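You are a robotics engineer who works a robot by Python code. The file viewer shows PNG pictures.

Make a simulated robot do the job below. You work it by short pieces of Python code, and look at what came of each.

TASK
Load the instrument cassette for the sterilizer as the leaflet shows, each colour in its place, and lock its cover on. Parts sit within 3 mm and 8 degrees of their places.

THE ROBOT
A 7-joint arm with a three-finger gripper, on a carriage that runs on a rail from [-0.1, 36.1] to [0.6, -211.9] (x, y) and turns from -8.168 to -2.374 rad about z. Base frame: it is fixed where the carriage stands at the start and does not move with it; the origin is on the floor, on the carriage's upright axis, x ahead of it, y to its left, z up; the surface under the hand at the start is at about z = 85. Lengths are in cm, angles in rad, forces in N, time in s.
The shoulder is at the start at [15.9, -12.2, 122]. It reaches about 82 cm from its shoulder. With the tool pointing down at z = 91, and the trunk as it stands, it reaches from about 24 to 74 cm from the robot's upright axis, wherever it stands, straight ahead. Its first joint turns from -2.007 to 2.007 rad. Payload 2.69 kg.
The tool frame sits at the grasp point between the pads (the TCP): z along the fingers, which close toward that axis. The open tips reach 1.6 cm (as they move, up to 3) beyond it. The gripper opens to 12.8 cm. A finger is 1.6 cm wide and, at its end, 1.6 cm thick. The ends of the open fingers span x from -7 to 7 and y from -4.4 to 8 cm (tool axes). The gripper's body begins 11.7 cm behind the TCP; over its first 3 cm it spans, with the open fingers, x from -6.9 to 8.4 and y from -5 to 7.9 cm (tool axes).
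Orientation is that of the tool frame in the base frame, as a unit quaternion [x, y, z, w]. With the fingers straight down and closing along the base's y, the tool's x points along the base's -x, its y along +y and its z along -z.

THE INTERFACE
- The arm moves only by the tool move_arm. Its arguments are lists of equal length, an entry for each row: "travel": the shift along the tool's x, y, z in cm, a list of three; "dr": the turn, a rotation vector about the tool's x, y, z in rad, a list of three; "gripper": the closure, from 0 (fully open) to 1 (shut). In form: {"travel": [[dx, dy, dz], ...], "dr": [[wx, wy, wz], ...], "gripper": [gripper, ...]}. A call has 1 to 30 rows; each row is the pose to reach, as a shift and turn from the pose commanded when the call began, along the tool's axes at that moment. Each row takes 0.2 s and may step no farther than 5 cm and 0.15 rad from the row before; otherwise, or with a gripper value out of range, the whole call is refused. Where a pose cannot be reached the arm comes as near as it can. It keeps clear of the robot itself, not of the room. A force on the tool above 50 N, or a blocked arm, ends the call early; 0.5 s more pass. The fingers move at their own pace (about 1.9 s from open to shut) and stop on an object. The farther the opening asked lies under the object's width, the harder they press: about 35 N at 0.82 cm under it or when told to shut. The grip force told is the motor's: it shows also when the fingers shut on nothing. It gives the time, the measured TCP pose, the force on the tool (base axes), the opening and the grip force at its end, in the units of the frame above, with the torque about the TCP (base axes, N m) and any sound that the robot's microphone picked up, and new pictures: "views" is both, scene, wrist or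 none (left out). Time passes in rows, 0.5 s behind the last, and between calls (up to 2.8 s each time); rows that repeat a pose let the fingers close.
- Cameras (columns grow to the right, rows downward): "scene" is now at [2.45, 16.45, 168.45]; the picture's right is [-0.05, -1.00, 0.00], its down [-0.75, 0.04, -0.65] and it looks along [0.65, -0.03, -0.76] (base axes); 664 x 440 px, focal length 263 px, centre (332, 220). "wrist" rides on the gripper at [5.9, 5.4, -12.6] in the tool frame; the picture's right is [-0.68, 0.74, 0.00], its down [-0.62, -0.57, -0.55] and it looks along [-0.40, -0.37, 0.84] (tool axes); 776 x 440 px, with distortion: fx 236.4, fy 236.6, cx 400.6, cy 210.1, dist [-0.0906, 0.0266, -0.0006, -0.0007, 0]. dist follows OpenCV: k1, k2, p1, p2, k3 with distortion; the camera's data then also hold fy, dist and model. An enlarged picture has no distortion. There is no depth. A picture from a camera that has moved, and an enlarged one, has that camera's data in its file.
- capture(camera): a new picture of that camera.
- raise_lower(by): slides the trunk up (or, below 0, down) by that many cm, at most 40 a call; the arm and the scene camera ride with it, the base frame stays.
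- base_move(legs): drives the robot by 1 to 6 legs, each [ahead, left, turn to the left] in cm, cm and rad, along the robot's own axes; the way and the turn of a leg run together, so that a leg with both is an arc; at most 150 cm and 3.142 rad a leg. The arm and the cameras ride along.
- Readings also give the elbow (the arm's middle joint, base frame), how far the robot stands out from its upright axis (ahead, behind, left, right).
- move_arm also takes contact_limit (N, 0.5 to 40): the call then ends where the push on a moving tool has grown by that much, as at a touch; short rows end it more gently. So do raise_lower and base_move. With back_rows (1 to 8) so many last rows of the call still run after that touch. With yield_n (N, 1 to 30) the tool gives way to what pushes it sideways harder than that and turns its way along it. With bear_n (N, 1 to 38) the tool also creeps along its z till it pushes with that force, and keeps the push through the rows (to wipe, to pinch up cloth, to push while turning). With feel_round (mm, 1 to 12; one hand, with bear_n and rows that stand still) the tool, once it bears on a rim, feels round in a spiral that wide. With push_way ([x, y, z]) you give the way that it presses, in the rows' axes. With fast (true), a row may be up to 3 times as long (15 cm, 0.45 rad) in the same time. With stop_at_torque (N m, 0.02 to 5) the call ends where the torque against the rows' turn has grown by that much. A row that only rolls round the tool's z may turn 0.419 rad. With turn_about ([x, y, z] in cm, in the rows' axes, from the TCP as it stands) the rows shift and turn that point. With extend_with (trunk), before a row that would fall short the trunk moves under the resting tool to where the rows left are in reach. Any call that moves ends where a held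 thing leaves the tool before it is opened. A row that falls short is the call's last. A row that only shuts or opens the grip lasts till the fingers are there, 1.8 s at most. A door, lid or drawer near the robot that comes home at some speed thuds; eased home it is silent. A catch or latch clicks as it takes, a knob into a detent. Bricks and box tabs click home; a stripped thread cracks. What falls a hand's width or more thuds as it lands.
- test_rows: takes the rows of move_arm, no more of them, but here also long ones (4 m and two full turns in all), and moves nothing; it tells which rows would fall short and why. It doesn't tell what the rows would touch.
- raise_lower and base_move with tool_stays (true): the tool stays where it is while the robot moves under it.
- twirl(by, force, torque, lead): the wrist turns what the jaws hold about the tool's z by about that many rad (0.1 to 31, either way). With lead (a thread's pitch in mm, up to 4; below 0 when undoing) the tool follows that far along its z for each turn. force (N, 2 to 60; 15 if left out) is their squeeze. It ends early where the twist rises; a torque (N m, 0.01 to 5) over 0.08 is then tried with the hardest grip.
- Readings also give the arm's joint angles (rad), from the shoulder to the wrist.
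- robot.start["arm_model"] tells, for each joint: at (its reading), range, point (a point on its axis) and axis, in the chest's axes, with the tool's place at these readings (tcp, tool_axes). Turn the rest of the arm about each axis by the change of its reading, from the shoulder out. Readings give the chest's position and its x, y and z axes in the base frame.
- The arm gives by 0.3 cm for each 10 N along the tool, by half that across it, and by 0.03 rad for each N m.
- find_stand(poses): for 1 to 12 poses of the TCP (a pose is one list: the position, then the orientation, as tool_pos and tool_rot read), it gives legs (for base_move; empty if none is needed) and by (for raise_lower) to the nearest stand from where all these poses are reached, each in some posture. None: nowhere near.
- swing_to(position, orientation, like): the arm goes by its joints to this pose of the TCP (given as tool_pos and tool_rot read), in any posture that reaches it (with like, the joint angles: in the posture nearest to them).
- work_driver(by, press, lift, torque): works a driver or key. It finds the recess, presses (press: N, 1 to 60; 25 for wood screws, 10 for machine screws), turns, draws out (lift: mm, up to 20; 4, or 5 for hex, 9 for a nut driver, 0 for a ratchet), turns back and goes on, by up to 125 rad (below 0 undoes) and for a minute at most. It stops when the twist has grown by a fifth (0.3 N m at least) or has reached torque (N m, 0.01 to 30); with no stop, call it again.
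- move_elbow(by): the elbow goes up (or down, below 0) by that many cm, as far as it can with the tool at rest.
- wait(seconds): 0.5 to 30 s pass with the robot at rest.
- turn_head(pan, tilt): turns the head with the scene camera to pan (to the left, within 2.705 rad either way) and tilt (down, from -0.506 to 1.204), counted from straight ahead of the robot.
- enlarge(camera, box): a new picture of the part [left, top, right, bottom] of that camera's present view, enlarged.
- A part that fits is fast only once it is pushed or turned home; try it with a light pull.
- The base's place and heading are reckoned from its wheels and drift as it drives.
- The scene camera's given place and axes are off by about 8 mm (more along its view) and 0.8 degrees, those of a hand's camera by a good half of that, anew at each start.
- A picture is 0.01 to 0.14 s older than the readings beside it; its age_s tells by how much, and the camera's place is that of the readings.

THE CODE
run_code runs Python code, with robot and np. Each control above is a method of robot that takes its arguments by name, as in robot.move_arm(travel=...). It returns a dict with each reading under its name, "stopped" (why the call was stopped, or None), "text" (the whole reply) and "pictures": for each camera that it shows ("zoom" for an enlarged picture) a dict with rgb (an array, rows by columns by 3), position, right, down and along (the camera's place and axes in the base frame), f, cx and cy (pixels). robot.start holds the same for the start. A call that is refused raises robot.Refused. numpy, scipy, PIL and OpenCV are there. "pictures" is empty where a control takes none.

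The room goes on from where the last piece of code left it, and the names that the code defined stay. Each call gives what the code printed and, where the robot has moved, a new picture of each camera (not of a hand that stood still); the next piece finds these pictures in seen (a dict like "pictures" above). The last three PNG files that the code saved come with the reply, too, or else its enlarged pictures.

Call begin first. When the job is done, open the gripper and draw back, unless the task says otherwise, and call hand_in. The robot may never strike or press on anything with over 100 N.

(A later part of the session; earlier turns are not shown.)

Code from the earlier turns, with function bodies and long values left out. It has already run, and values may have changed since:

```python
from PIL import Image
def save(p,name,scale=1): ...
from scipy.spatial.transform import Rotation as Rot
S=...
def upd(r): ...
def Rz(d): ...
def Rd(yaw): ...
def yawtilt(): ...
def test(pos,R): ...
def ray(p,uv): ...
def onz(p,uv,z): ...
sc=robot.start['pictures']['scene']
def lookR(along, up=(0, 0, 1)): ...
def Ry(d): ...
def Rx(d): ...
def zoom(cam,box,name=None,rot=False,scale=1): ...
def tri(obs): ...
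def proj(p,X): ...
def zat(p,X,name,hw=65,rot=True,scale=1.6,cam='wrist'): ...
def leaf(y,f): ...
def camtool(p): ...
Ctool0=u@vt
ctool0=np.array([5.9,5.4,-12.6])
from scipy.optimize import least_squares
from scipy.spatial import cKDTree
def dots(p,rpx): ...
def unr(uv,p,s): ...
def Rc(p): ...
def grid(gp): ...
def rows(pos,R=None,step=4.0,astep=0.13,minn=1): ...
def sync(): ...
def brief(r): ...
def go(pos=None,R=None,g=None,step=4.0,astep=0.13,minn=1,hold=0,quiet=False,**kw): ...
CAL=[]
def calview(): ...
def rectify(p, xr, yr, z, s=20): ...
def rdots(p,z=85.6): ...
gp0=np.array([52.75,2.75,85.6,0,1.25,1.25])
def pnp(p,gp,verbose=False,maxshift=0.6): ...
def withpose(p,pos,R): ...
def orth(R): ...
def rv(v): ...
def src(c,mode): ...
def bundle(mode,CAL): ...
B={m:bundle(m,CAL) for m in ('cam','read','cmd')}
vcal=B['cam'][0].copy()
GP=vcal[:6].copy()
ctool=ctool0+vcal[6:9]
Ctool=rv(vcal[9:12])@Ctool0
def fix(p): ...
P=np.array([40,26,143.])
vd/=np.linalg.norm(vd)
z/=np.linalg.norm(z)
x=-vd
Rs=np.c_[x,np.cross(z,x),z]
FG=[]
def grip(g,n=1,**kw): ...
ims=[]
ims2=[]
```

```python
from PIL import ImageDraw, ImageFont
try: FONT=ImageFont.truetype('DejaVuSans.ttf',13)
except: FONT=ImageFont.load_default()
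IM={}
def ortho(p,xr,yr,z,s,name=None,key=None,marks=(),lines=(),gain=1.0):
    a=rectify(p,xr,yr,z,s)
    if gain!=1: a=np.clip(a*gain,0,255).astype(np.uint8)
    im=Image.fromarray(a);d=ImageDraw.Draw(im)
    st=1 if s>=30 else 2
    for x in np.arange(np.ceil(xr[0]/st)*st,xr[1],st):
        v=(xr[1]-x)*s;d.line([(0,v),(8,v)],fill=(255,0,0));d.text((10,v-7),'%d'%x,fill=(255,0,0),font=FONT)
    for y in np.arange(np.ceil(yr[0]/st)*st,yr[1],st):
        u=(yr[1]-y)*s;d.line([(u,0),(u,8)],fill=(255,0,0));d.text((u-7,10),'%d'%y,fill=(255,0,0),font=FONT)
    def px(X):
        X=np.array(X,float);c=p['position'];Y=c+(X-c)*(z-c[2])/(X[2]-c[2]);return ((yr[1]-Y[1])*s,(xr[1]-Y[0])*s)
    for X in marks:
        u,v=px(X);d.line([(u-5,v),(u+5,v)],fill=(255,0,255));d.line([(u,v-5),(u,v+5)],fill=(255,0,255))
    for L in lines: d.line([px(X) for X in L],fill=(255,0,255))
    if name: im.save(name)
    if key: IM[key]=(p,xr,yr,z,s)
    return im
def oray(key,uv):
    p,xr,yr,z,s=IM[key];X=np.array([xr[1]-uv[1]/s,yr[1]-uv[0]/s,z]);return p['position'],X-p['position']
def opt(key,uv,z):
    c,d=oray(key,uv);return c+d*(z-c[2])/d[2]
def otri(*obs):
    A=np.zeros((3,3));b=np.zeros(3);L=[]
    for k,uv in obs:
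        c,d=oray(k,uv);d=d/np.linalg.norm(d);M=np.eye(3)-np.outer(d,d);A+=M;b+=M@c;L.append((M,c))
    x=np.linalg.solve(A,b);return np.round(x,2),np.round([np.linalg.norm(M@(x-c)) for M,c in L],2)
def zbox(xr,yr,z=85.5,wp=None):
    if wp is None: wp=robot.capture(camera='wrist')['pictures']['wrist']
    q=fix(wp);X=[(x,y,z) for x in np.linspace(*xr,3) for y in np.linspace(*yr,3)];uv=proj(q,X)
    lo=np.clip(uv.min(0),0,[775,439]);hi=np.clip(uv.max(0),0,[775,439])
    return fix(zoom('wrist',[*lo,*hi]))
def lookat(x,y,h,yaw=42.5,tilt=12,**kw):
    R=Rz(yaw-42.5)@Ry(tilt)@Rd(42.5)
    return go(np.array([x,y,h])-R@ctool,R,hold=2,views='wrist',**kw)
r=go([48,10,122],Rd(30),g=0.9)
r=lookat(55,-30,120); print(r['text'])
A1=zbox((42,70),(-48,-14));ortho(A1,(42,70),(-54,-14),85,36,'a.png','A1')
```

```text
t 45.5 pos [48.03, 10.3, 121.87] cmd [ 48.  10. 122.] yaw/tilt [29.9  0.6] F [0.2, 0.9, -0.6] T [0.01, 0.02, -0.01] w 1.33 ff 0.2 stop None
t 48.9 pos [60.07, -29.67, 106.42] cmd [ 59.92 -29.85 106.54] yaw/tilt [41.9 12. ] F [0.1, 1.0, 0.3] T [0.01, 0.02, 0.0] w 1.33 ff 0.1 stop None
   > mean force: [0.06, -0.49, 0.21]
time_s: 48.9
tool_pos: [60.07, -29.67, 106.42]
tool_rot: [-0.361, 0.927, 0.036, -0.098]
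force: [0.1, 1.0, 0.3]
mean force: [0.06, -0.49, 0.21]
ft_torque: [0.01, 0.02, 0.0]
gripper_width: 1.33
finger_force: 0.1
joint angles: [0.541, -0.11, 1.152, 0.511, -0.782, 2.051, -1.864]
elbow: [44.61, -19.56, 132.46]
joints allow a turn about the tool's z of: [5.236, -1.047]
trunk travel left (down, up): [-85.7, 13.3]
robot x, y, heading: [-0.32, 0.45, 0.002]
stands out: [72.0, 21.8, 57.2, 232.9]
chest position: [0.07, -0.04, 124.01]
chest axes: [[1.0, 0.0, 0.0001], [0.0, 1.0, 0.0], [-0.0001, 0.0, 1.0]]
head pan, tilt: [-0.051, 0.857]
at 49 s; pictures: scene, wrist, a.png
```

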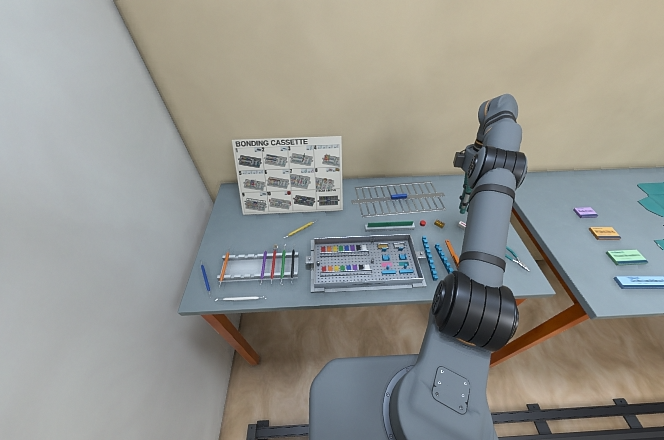

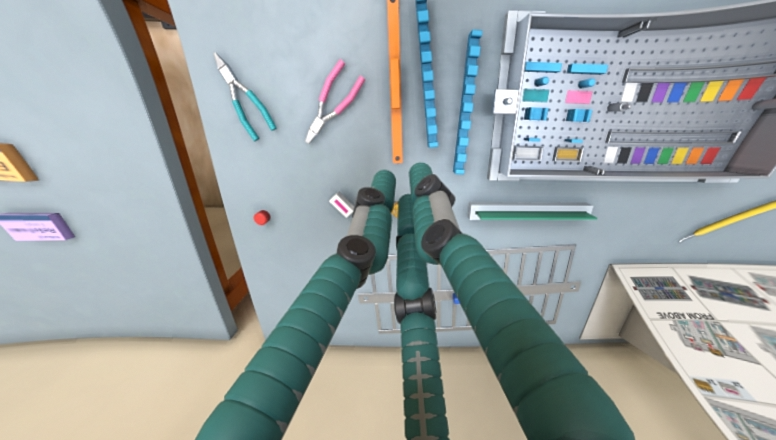

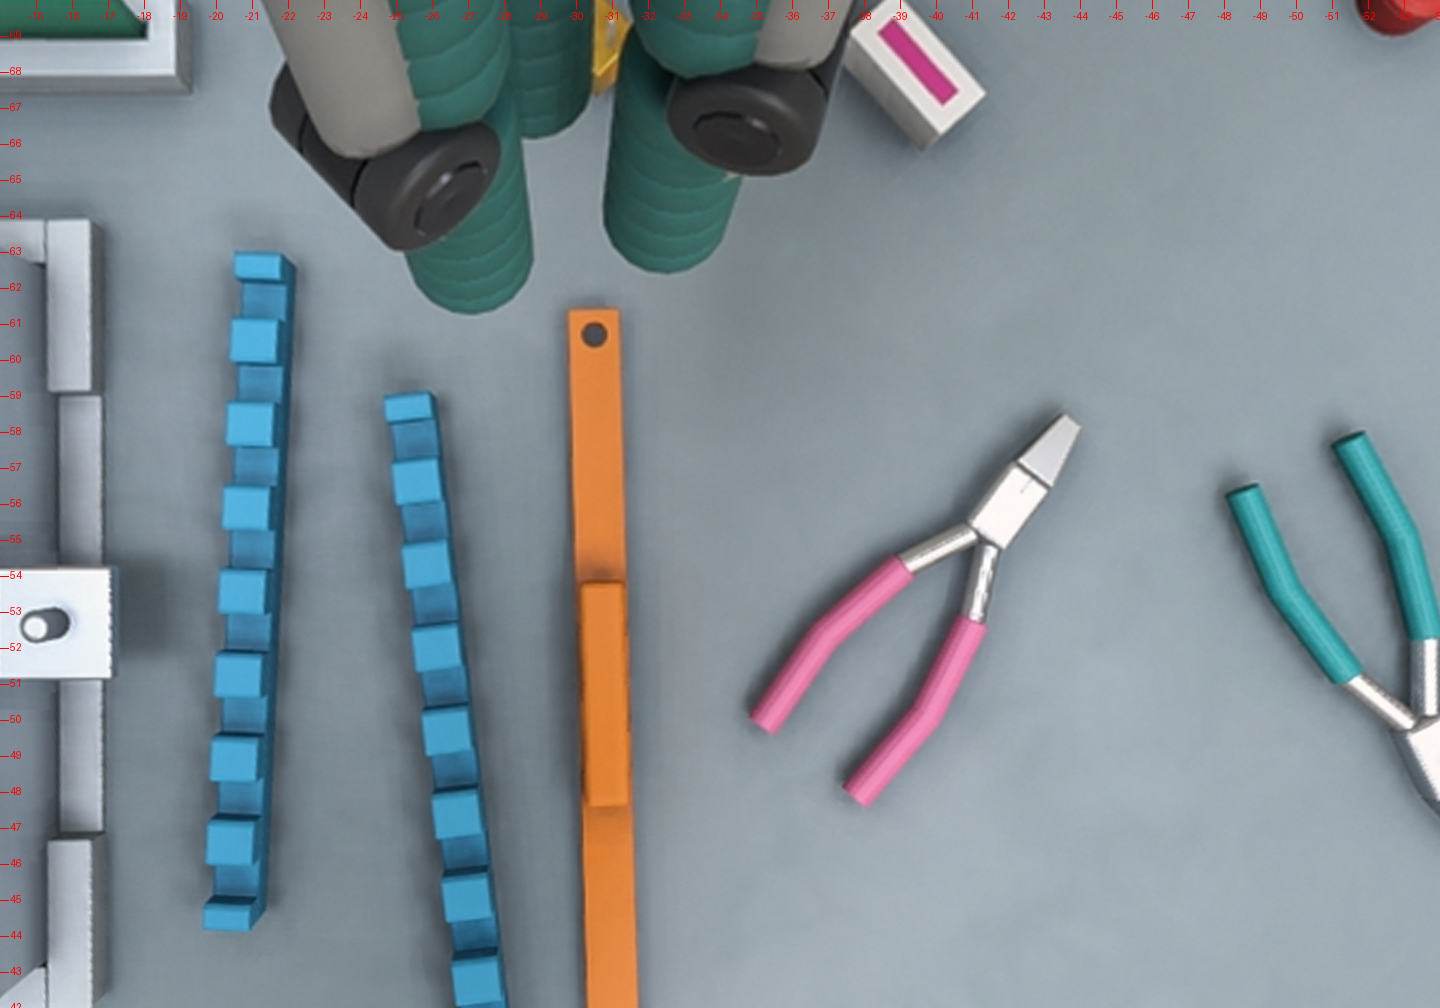

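```python
def cap():
    return fix(robot.capture(camera='wrist')['pictures']['wrist'])
def resync():
    q=cap();S['cp']=q['tp'].copy();S['cR']=q['tR'].copy();return q
def sync(): resync()
def fine(pos,R=None,n=1,**kw):
    if R is None: R=S['cR'].copy()
    r=go(pos,R,quiet=True,**kw)
    if r.get('bad'): return r
    for i in range(n):
        resync(); r=go(pos,R,quiet=True,hold=1)
    q=cap();print('at',q['tp'],'rot err',np.degrees(Rot.from_matrix(q['tR']@R.T).as_rotvec()),'F',r['force'],'w',r['gripper_width'],'ff',r['finger_force'])
    return r
def down(dz,lim=3,step=0.1,d=(0,0,-1),**kw):
    d=np.array(d,float)
    r=go(S['cp']+d*dz,step=step,contact_limit=lim,**kw)
    q=cap();print('  cam-pos',q['tp']);return r
def force(t=0.6):
    r=upd(robot.wait(seconds=t));return np.array(r.get('mean force',r['force']))
r=go([56,-24,100],Rd(20),g=0.8)
r=fine([62,-35,90],Rd(0))
print(force())
r=down(3,3)
print(force(),cap()['tp'])
```

```text
t 50.2 pos [56.16, -23.93, 100.09] cmd [ 56. -24. 100.] yaw/tilt [20.   0.6] F [0.0, 0.2, 1.2] T [0.01, 0.04, 0.02] w 2.53 ff 0.0 stop None
at [ 62.06  -35.119  90.053] rot err [-0.353 -0.    -0.113] F [-0.1, 0.0, -0.2] w 2.53 ff 0.1
[ 0.06 -0.4  -0.12]
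t 58.6 pos [61.72, -34.99, 87.91] cmd [ 62.   -35.    87.68] yaw/tilt [-0.   0.4] F [-1.0, 0.5, 1.0] T [0.03, 0.0, 0.03] w 2.53 ff 0.0 stop stopped in row 24: the force on the tool changed by as much as was asked; the commanded pose now lies on the row's line, as far along as the tool got
   > stopped in row 24: the force on the tool changed by as much as was asked; the commanded pose now lies on the row's line, as far along as the tool got
  cam-pos [ 61.825 -35.007  88.103]
[-0.28 -0.22  0.15] [ 61.835 -35.022  88.106]
at 59 s; pictures: scene, wrist
```

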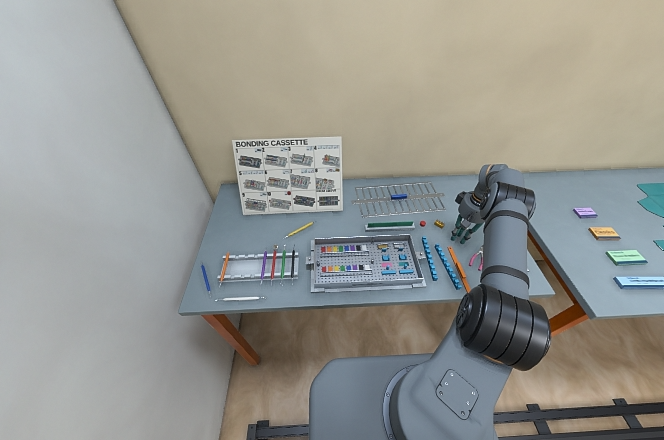

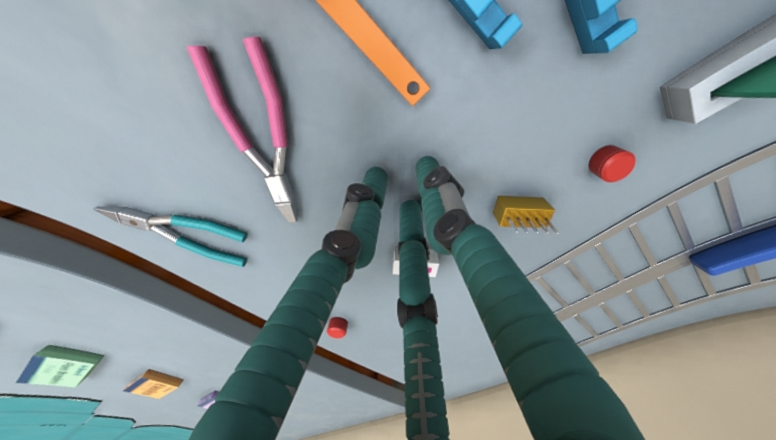

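```python
def probe(n,dz=0.05,fmax=5,d=(0,0,-1)):
    d=np.array(d,float)
    for i in range(n):
        r=go(S['cp']+d*dz,quiet=True,hold=3);q=cap();F=np.array(r['mean force'])
        print('cmd',np.round(S['cp'],2),'read',r['tool_pos'],'cam',np.round(q['tp'],2),'F',F,'T',r['ft_torque'])
        if -F@d>fmax or r.get('bad'): break
probe(10)
r=go(S['cp']+[0,0,1.5])
```

```text
cmd [ 61.82 -35.01  88.05] read [61.73, -35.0, 87.91] cam [ 61.83 -35.02  88.11] F [-0.36  0.15  0.04] T [-0.01, -0.02, 0.02]
cmd [ 61.82 -35.01  88.  ] read [61.73, -35.0, 87.9] cam [ 61.84 -35.02  88.09] F [-0.09 -0.14  1.94] T [0.08, 0.0, -0.02]
cmd [ 61.82 -35.01  87.95] read [61.75, -35.0, 87.9] cam [ 61.91 -35.12  88.04] F [-0.12 -0.77  4.7 ] T [0.02, 0.03, -0.02]
cmd [ 61.82 -35.01  87.9 ] read [61.76, -35.0, 87.89] cam [ 61.92 -35.13  88.04] F [-0.98  0.54  4.75] T [0.01, 0.04, -0.01]
cmd [ 61.82 -35.01  87.85] read [61.76, -35.0, 87.89] cam [ 61.91 -35.12  88.04] F [ 0.9  -0.27  6.46] T [0.04, 0.04, -0.04]
t 64.4 pos [61.74, -35.3, 89.27] cmd [ 61.82 -35.01  89.35] yaw/tilt [0.2 0.2] F [0.5, -0.1, 0.3] T [0.05, -0.02, 0.01] w 2.51 ff 0.0 stop None
at 64 s; pictures: scene, wrist
```

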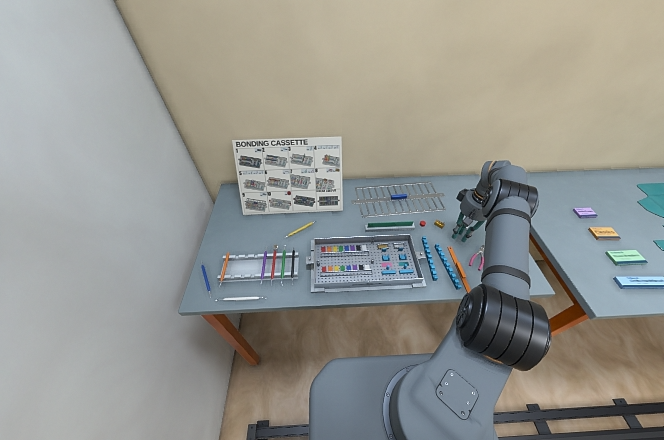

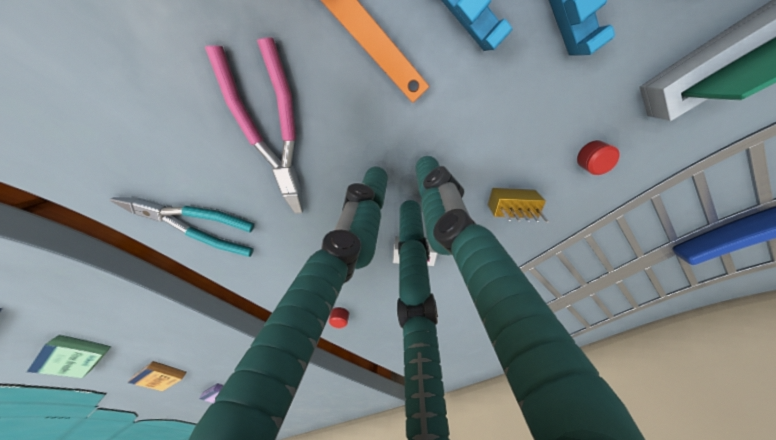

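```python
OFF=np.zeros(3)  # world offset after base moves
def loc(p,verbose=True,maxshift=0.3,sp=0.07,sr=0.002):
    X,im=rdots(p,GP[2]); G=grid(GP); T=cKDTree(G[:,:2])
    if X is None or len(X)<6:
        print('few dots');return p
    uv=proj(p,X)
    best=max(((np.exp(-(T.query(X[:,:2]+[a,b])[0]/0.15)**2).sum(),a,b) for a in np.arange(-maxshift,maxshift+.01,0.05) for b in np.arange(-maxshift,maxshift+.01,0.05)))
    dd,ii=T.query(X[:,:2]+best[1:]); ok=dd<0.15
    def mk(v):
        R=rv(v[3:])@p['tR'];tp=p['tp']+v[:3];q=withpose(p,tp+R@ctool,R@Ctool);q['tp']=tp;q['tR']=R;return q
    v=np.r_[best[1],best[2],0,0,0,0]
    sc_=p['f']/450*0.35
    for th in [0.1,0.06,0.05]:
        def f(v):
            e=(proj(mk(v),G[ii[ok]])-uv[ok]).ravel()/sc_
            return np.r_[np.sign(e)*np.sqrt(2*(np.sqrt(1+e*e)-1)),v[:3]/sp,v[3:]/sr]
        v=least_squares(f,v,x_scale=[.1,.1,.1,.003,.003,.003]).x
        dd,ii=T.query(onz(mk(v),uv,GP[2])[:,:2]); ok=dd<th
    q=mk(v);q['nd']=int(ok.sum());q['dv']=v
    if verbose: print('loc n',len(X),ok.sum(),'med',np.round(np.median(dd[ok]),3),'tp',q['tp'],'dpos',v[:3],'drot',np.round(np.degrees(v[3:]),2))
    return q
def same(p,q):
    r=withpose(p,q['position'],Rc(q));r['tp']=q['tp'];r['tR']=q['tR'];return r
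def tloc(box=(215,0,585,210),**kw):
    return loc(fix(zoom('wrist',box)),**kw)
def shot(xr,yr,q=None,z=85.4):
    p=zbox(xr,yr,z);return same(p,q) if q is not None else p
r=go([58,-28,99],Rd(20),g=0.95)
r=lookat(52,-9,112)
q=tloc();T1=shot((43,63),(-19,1),q);ortho(T1,(41,65),(-21,3),GP[2],50,'a.png','T1')
r=lookat(55,5,111)
q=tloc();T2=shot((43,63),(-19,1),q);ortho(T2,(41,65),(-21,3),GP[2],50,'b.png','T2')
T2b=shot((43,63),(0,24),q);ortho(T2b,(41,65),(-3,27),GP[2],50,'c.png','T2b')
```

```text
t 65.6 pos [58.01, -28.09, 98.72] cmd [ 58. -28.  99.] yaw/tilt [20.3  0.3] F [0.4, 0.2, 0.0] T [-0.03, 0.07, 0.0] w 0.61 ff 0.1 stop None
t 67.3 pos [56.82, -9.01, 98.2] cmd [56.92 -8.85 98.54] yaw/tilt [42.2 12. ] F [0.4, 0.8, 0.1] T [-0.01, 0.03, -0.02] w 0.61 ff 0.1 stop None
   > mean force: [-0.15, 0.61, 0.23]
loc n 191 180 med 0.01 tp [56.82  -8.933 98.348] dpos [-0.016 -0.071 -0.083] drot [ 0.06 -0.    0.04]
t 68.9 pos [59.8, 5.03, 97.52] cmd [59.92  5.15 97.54] yaw/tilt [42.2 12. ] F [0.1, -0.4, 0.5] T [-0.02, 0.04, 0.03] w 0.61 ff 0.1 stop None
   > mean force: [0.59, -0.11, 0.38]
loc n 254 238 med 0.01 tp [59.724  4.943 97.611] dpos [-0.129 -0.089  0.053] drot [0.04 0.06 0.02]
at 69 s; pictures: scene, wrist, a.png, b.png, c.png
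```

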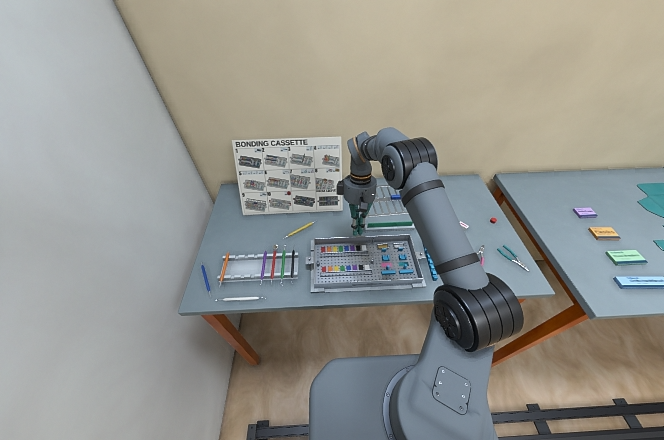

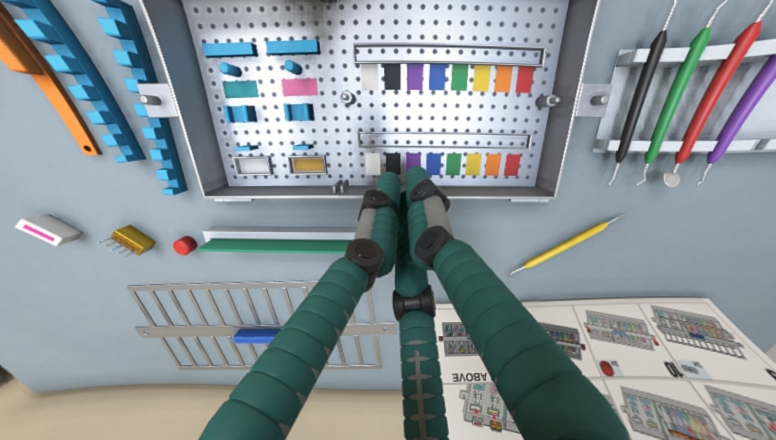

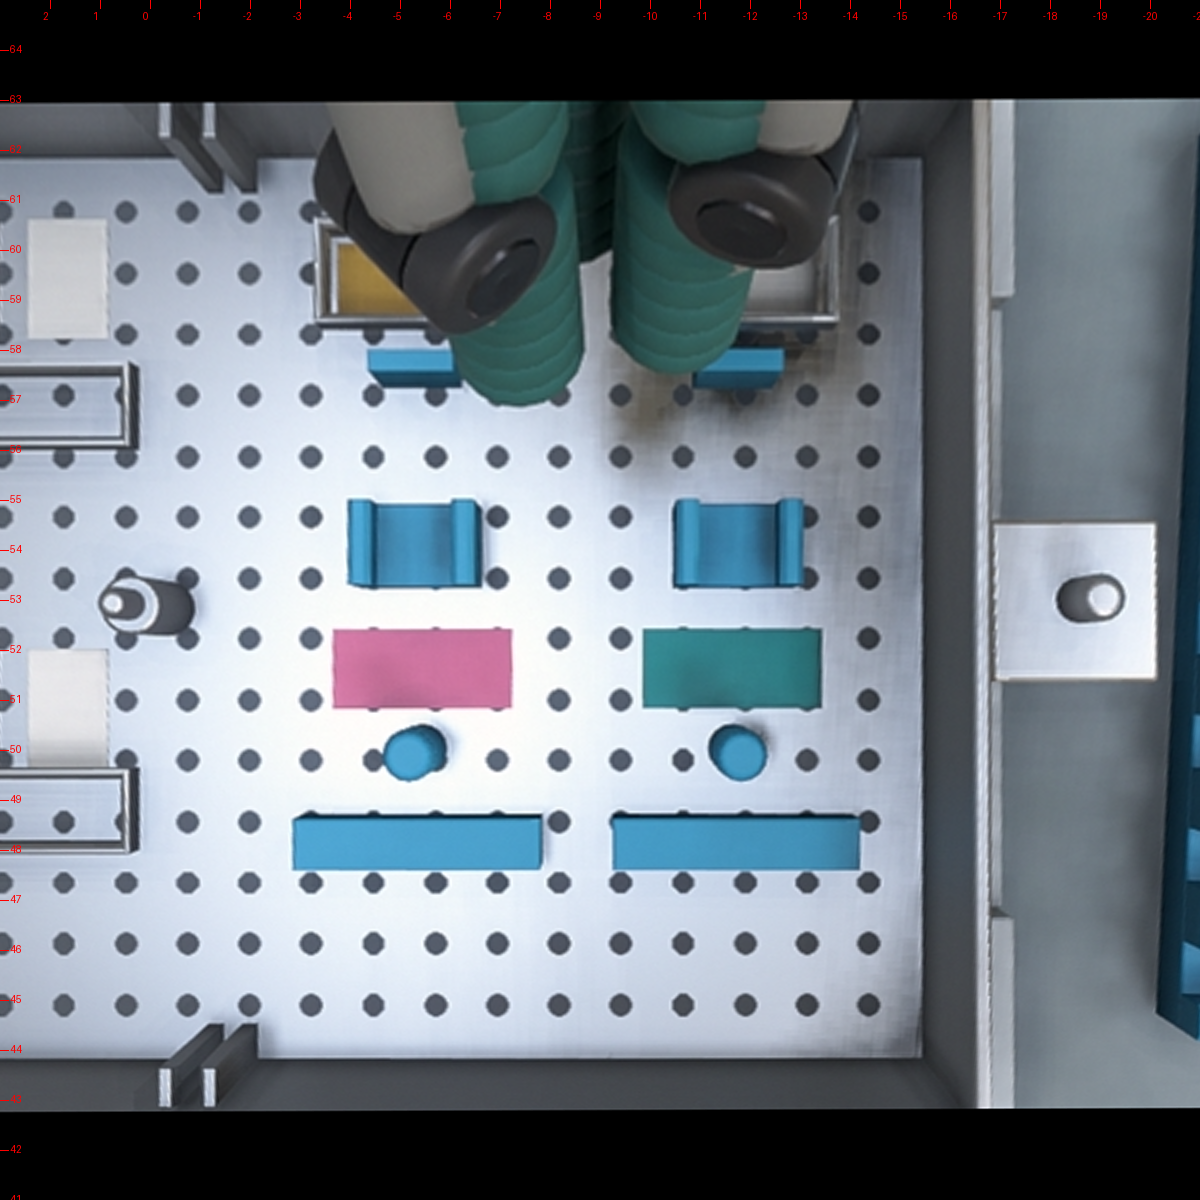

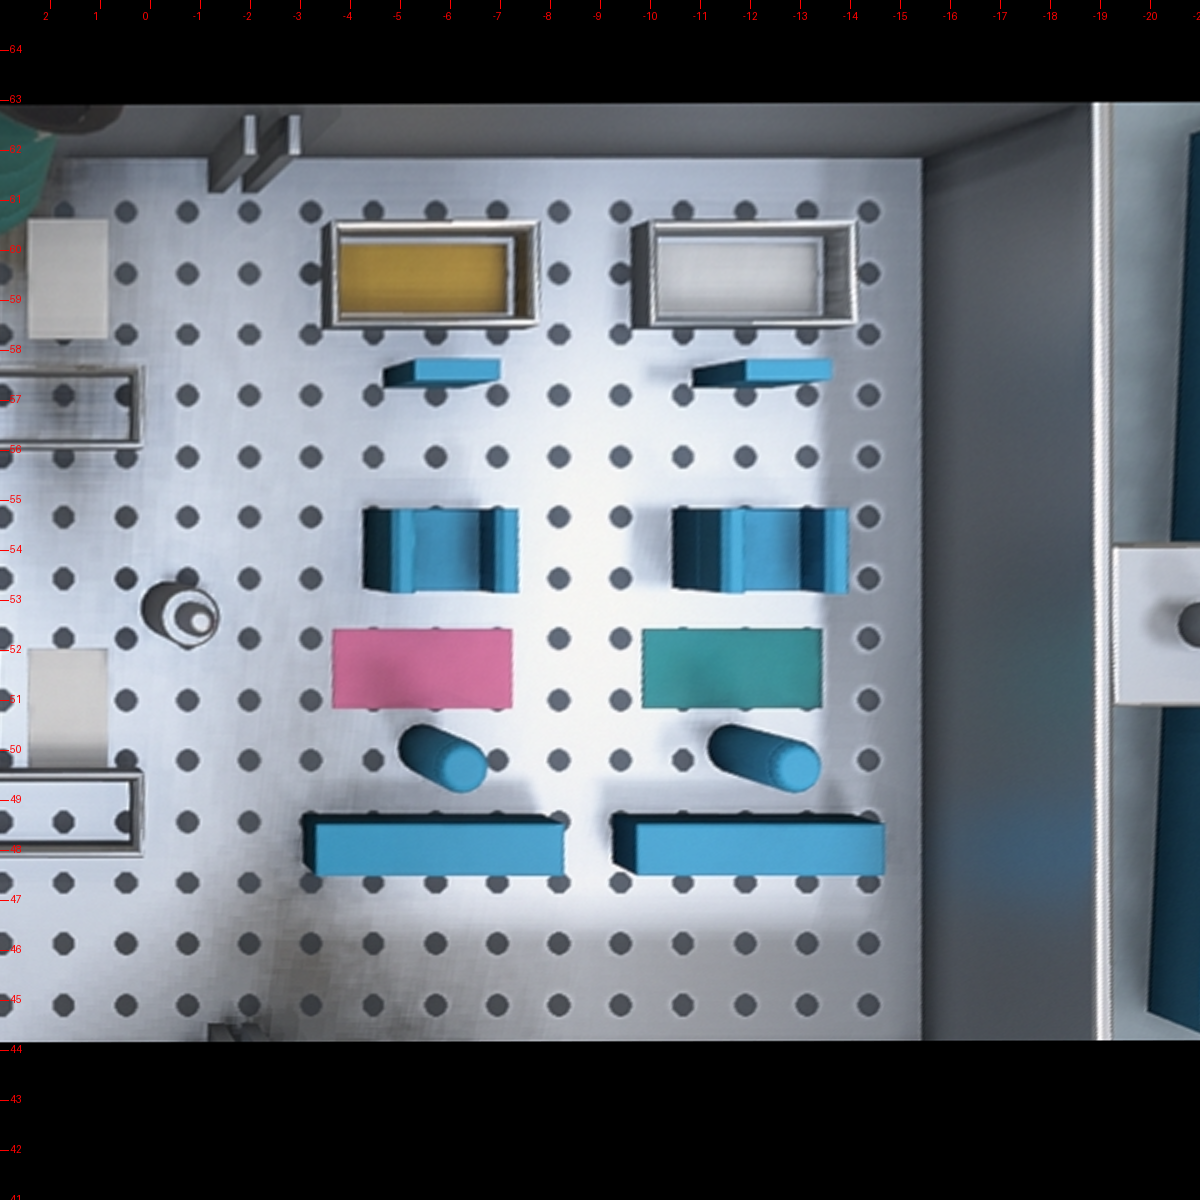

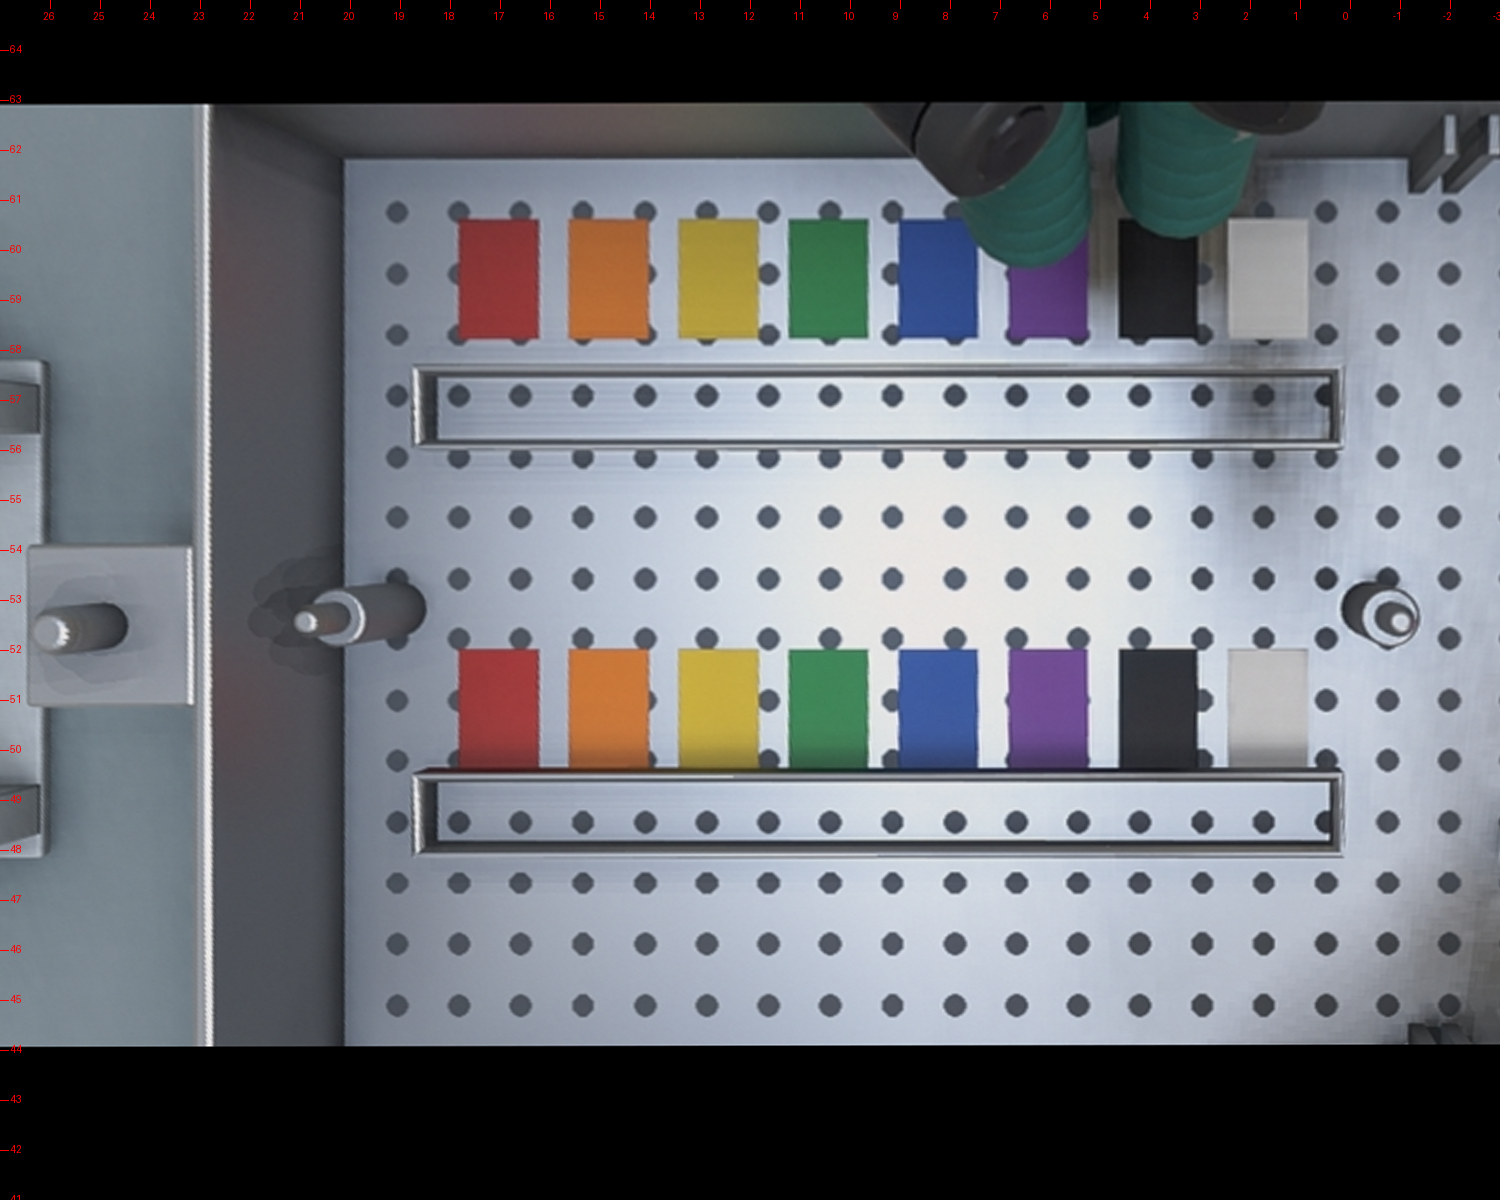

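```python
for n,a,b in [('post pin top',(112,603),(200,621)),('post shoulder',(129,605),(190,617)),('guide top near corner',(165,135),(250,153)),('peg top',(409,756),(463,767)),('peg2 top',(740,756),(796,767)),
 ('rest top corner',(294,869),(317,875)),('rest2',(859,869),(884,875)),('cradle top',(349,500),(392,509)),('cradle2 top',(803,500),(848,509)),('cradle seat',(375,505),(413,509)),('stop top',(368,350),(416,359)),('ear corner',(995,522),(1114,546)),('ear corner2',(995,680),(1114,704)),('frame corner',(131,362),(143,366)),('blockframe',(838,326),(857,328))]:
    print(n,otri(('T1',a),('T2',b)))
r=go([46,9,97],Ry(-25)@Rd(42.5),hold=2)
q=tloc();p=shot((47,59),(-3,9),q);Image.fromarray(p['rgb']).rotate(180).resize((1552,886),Image.LANCZOS).save('a.png')
p=shot((47,59),(12,24),q);Image.fromarray(p['rgb']).rotate(180).resize((1552,886),Image.LANCZOS).save('b.png')
```

```text
post pin top (array([52.83, -0.35, 88.34]), array([0., 0.]))
post shoulder (array([52.83, -0.35, 87.51]), array([0.01, 0.01]))
guide top near corner (array([61.16, -1.26, 88.25]), array([0.01, 0.01]))
peg top (array([50.03, -5.46, 87.26]), array([0.01, 0.01]))
peg2 top (array([ 50.03, -11.61,  87.3 ]), array([0.01, 0.01]))
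rest top corner (array([47.75, -3.08, 86.24]), array([0.01, 0.01]))
rest2 (array([ 47.76, -14.01,  86.29]), array([0.01, 0.01]))
cradle top (array([54.82, -4.28, 86.92]), array([0., 0.]))
cradle2 top (array([ 54.82, -12.83,  86.95]), array([0., 0.]))
cradle seat (array([54.78, -4.74, 86.72]), array([0.04, 0.04]))
stop top (array([57.62, -4.67, 87.07]), array([0., 0.]))
ear corner (array([ 54.18, -15.82,  89.11]), array([0., 0.]))
ear corner2 (array([ 51.47, -15.82,  89.1 ]), array([0., 0.]))
frame corner (array([57.64,  0.22, 85.86]), array([0.02, 0.02]))
blockframe (array([ 58.33, -13.65,  86.06]), array([0.02, 0.02]))
t 70.7 pos [45.7, 8.68, 97.12] cmd [46.  9. 97.] yaw/tilt [40.  24.9] F [0.2, -0.2, 0.4] T [0.02, 0.02, -0.01] w 0.61 ff 0.1 stop None
   > mean force: [-0.37, 0.4, -0.32]
loc n 134 109 med 0.01 tp [45.78   8.813 97.2  ] dpos [ 0.079 -0.067  0.06 ] drot [-0.11 -0.    0.03]
at 71 s; pictures: scene, wrist, a.png, b.png
```

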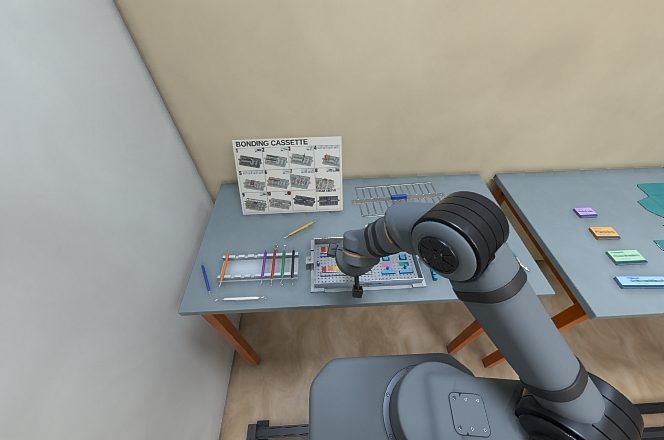

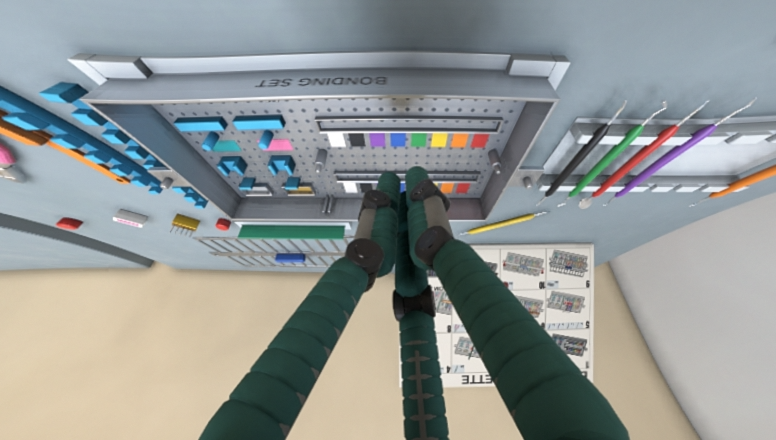

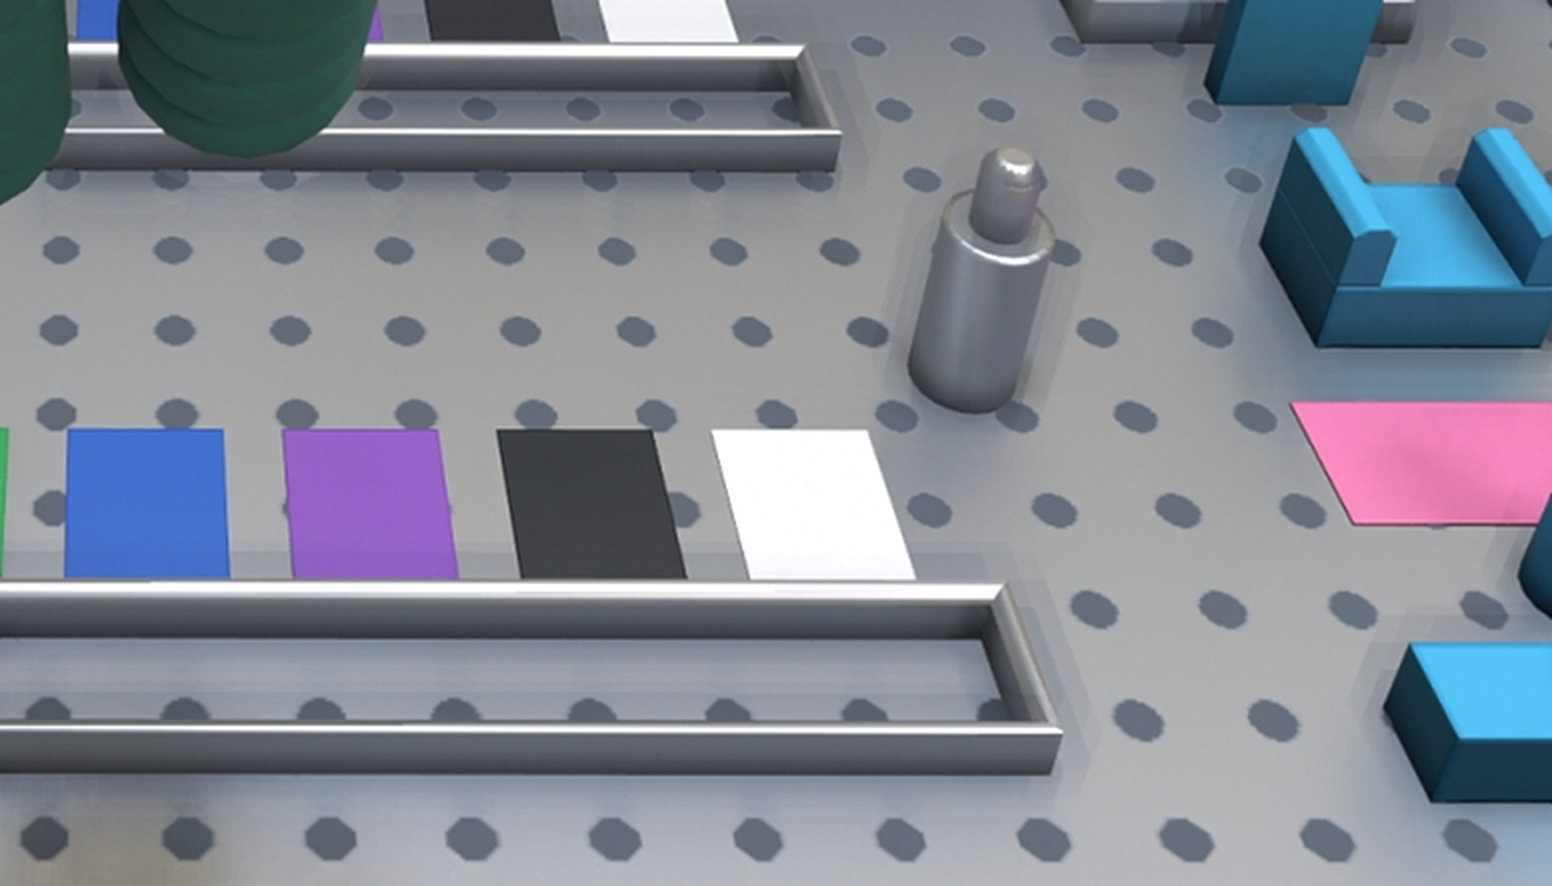

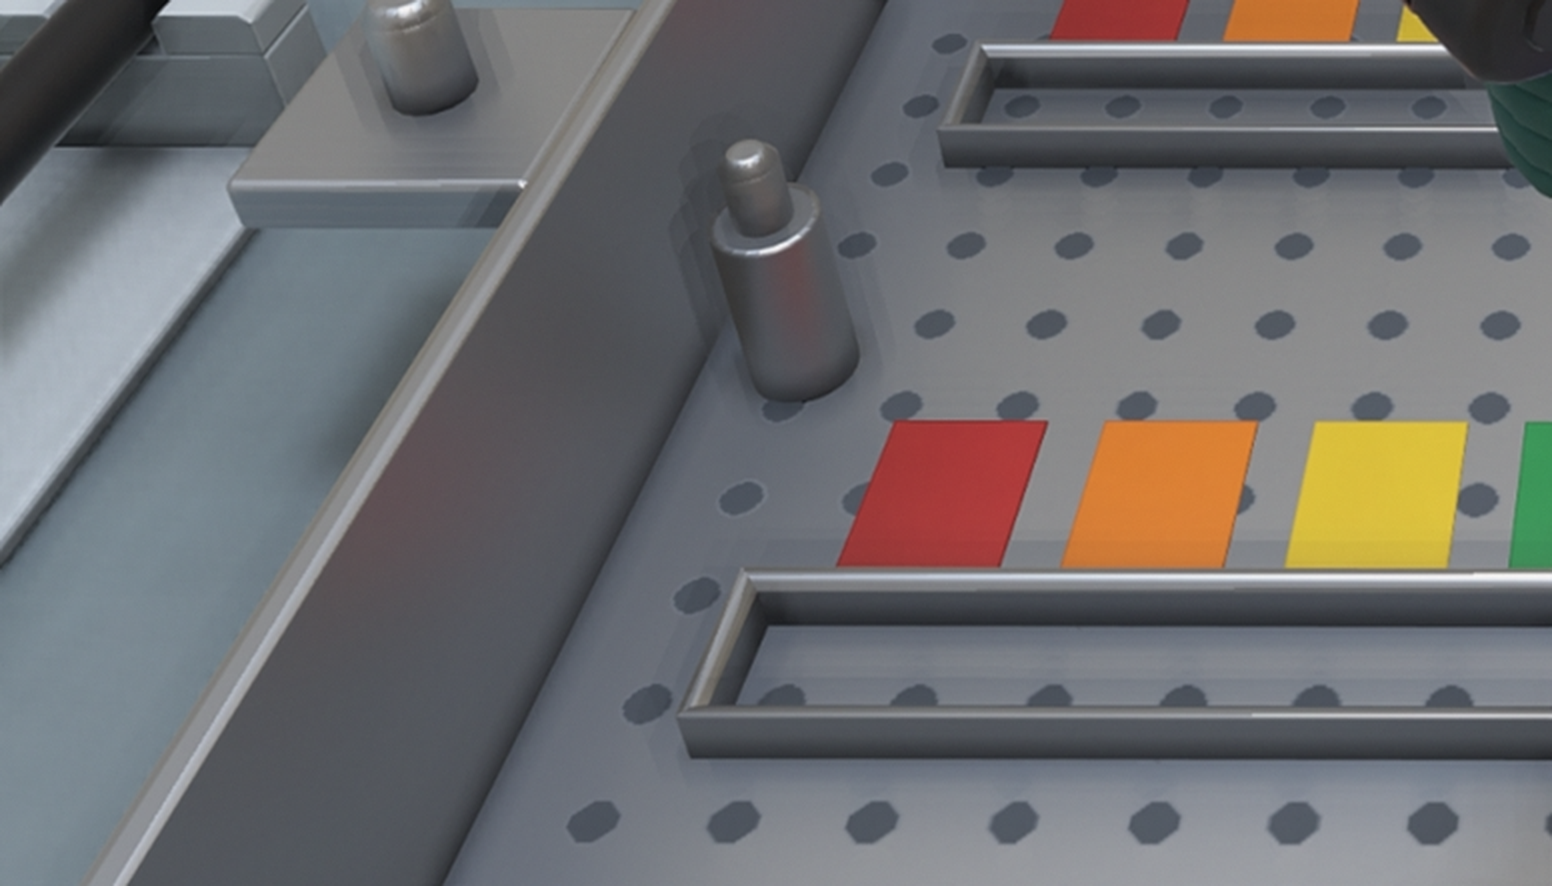

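```python
ZT=85.15
r=lookat(50,-23.5,111)
A2=shot((39,64),(-33,-17));ortho(A2,(38,65),(-34,-16),ZT,44,None,'A2').rotate(0).save('a.png')
r=go([52,-17,96],Rz(-90)@Ry(0)@Rd(42.5),hold=2)
A3=shot((39,64),(-33,-17));ortho(A3,(38,65),(-34,-16),ZT,44,'b.png','A3')
p=shot((49,58),(-24,-19));Image.fromarray(p['rgb']).rotate(180).resize((1552,886),Image.LANCZOS).save('c.png')
```

```text
t 73.3 pos [55.02, -23.7, 97.41] cmd [ 54.92 -23.35  97.54] yaw/tilt [42.2 12. ] F [0.5, -0.7, -0.5] T [0.0, 0.0, 0.03] w 0.61 ff 0.0 stop None
   > mean force: [0.51, -0.76, 0.14]
t 76.4 pos [51.96, -17.19, 95.77] cmd [ 52. -17.  96.] yaw/tilt [-47.3   0.3] F [0.0, 0.2, 0.8] T [0.02, 0.04, -0.01] w 0.61 ff 0.0 stop None
   > mean force: [-0.16, -0.1, 0.1]
at 76 s; pictures: scene, wrist, a.png, b.png, c.png
```

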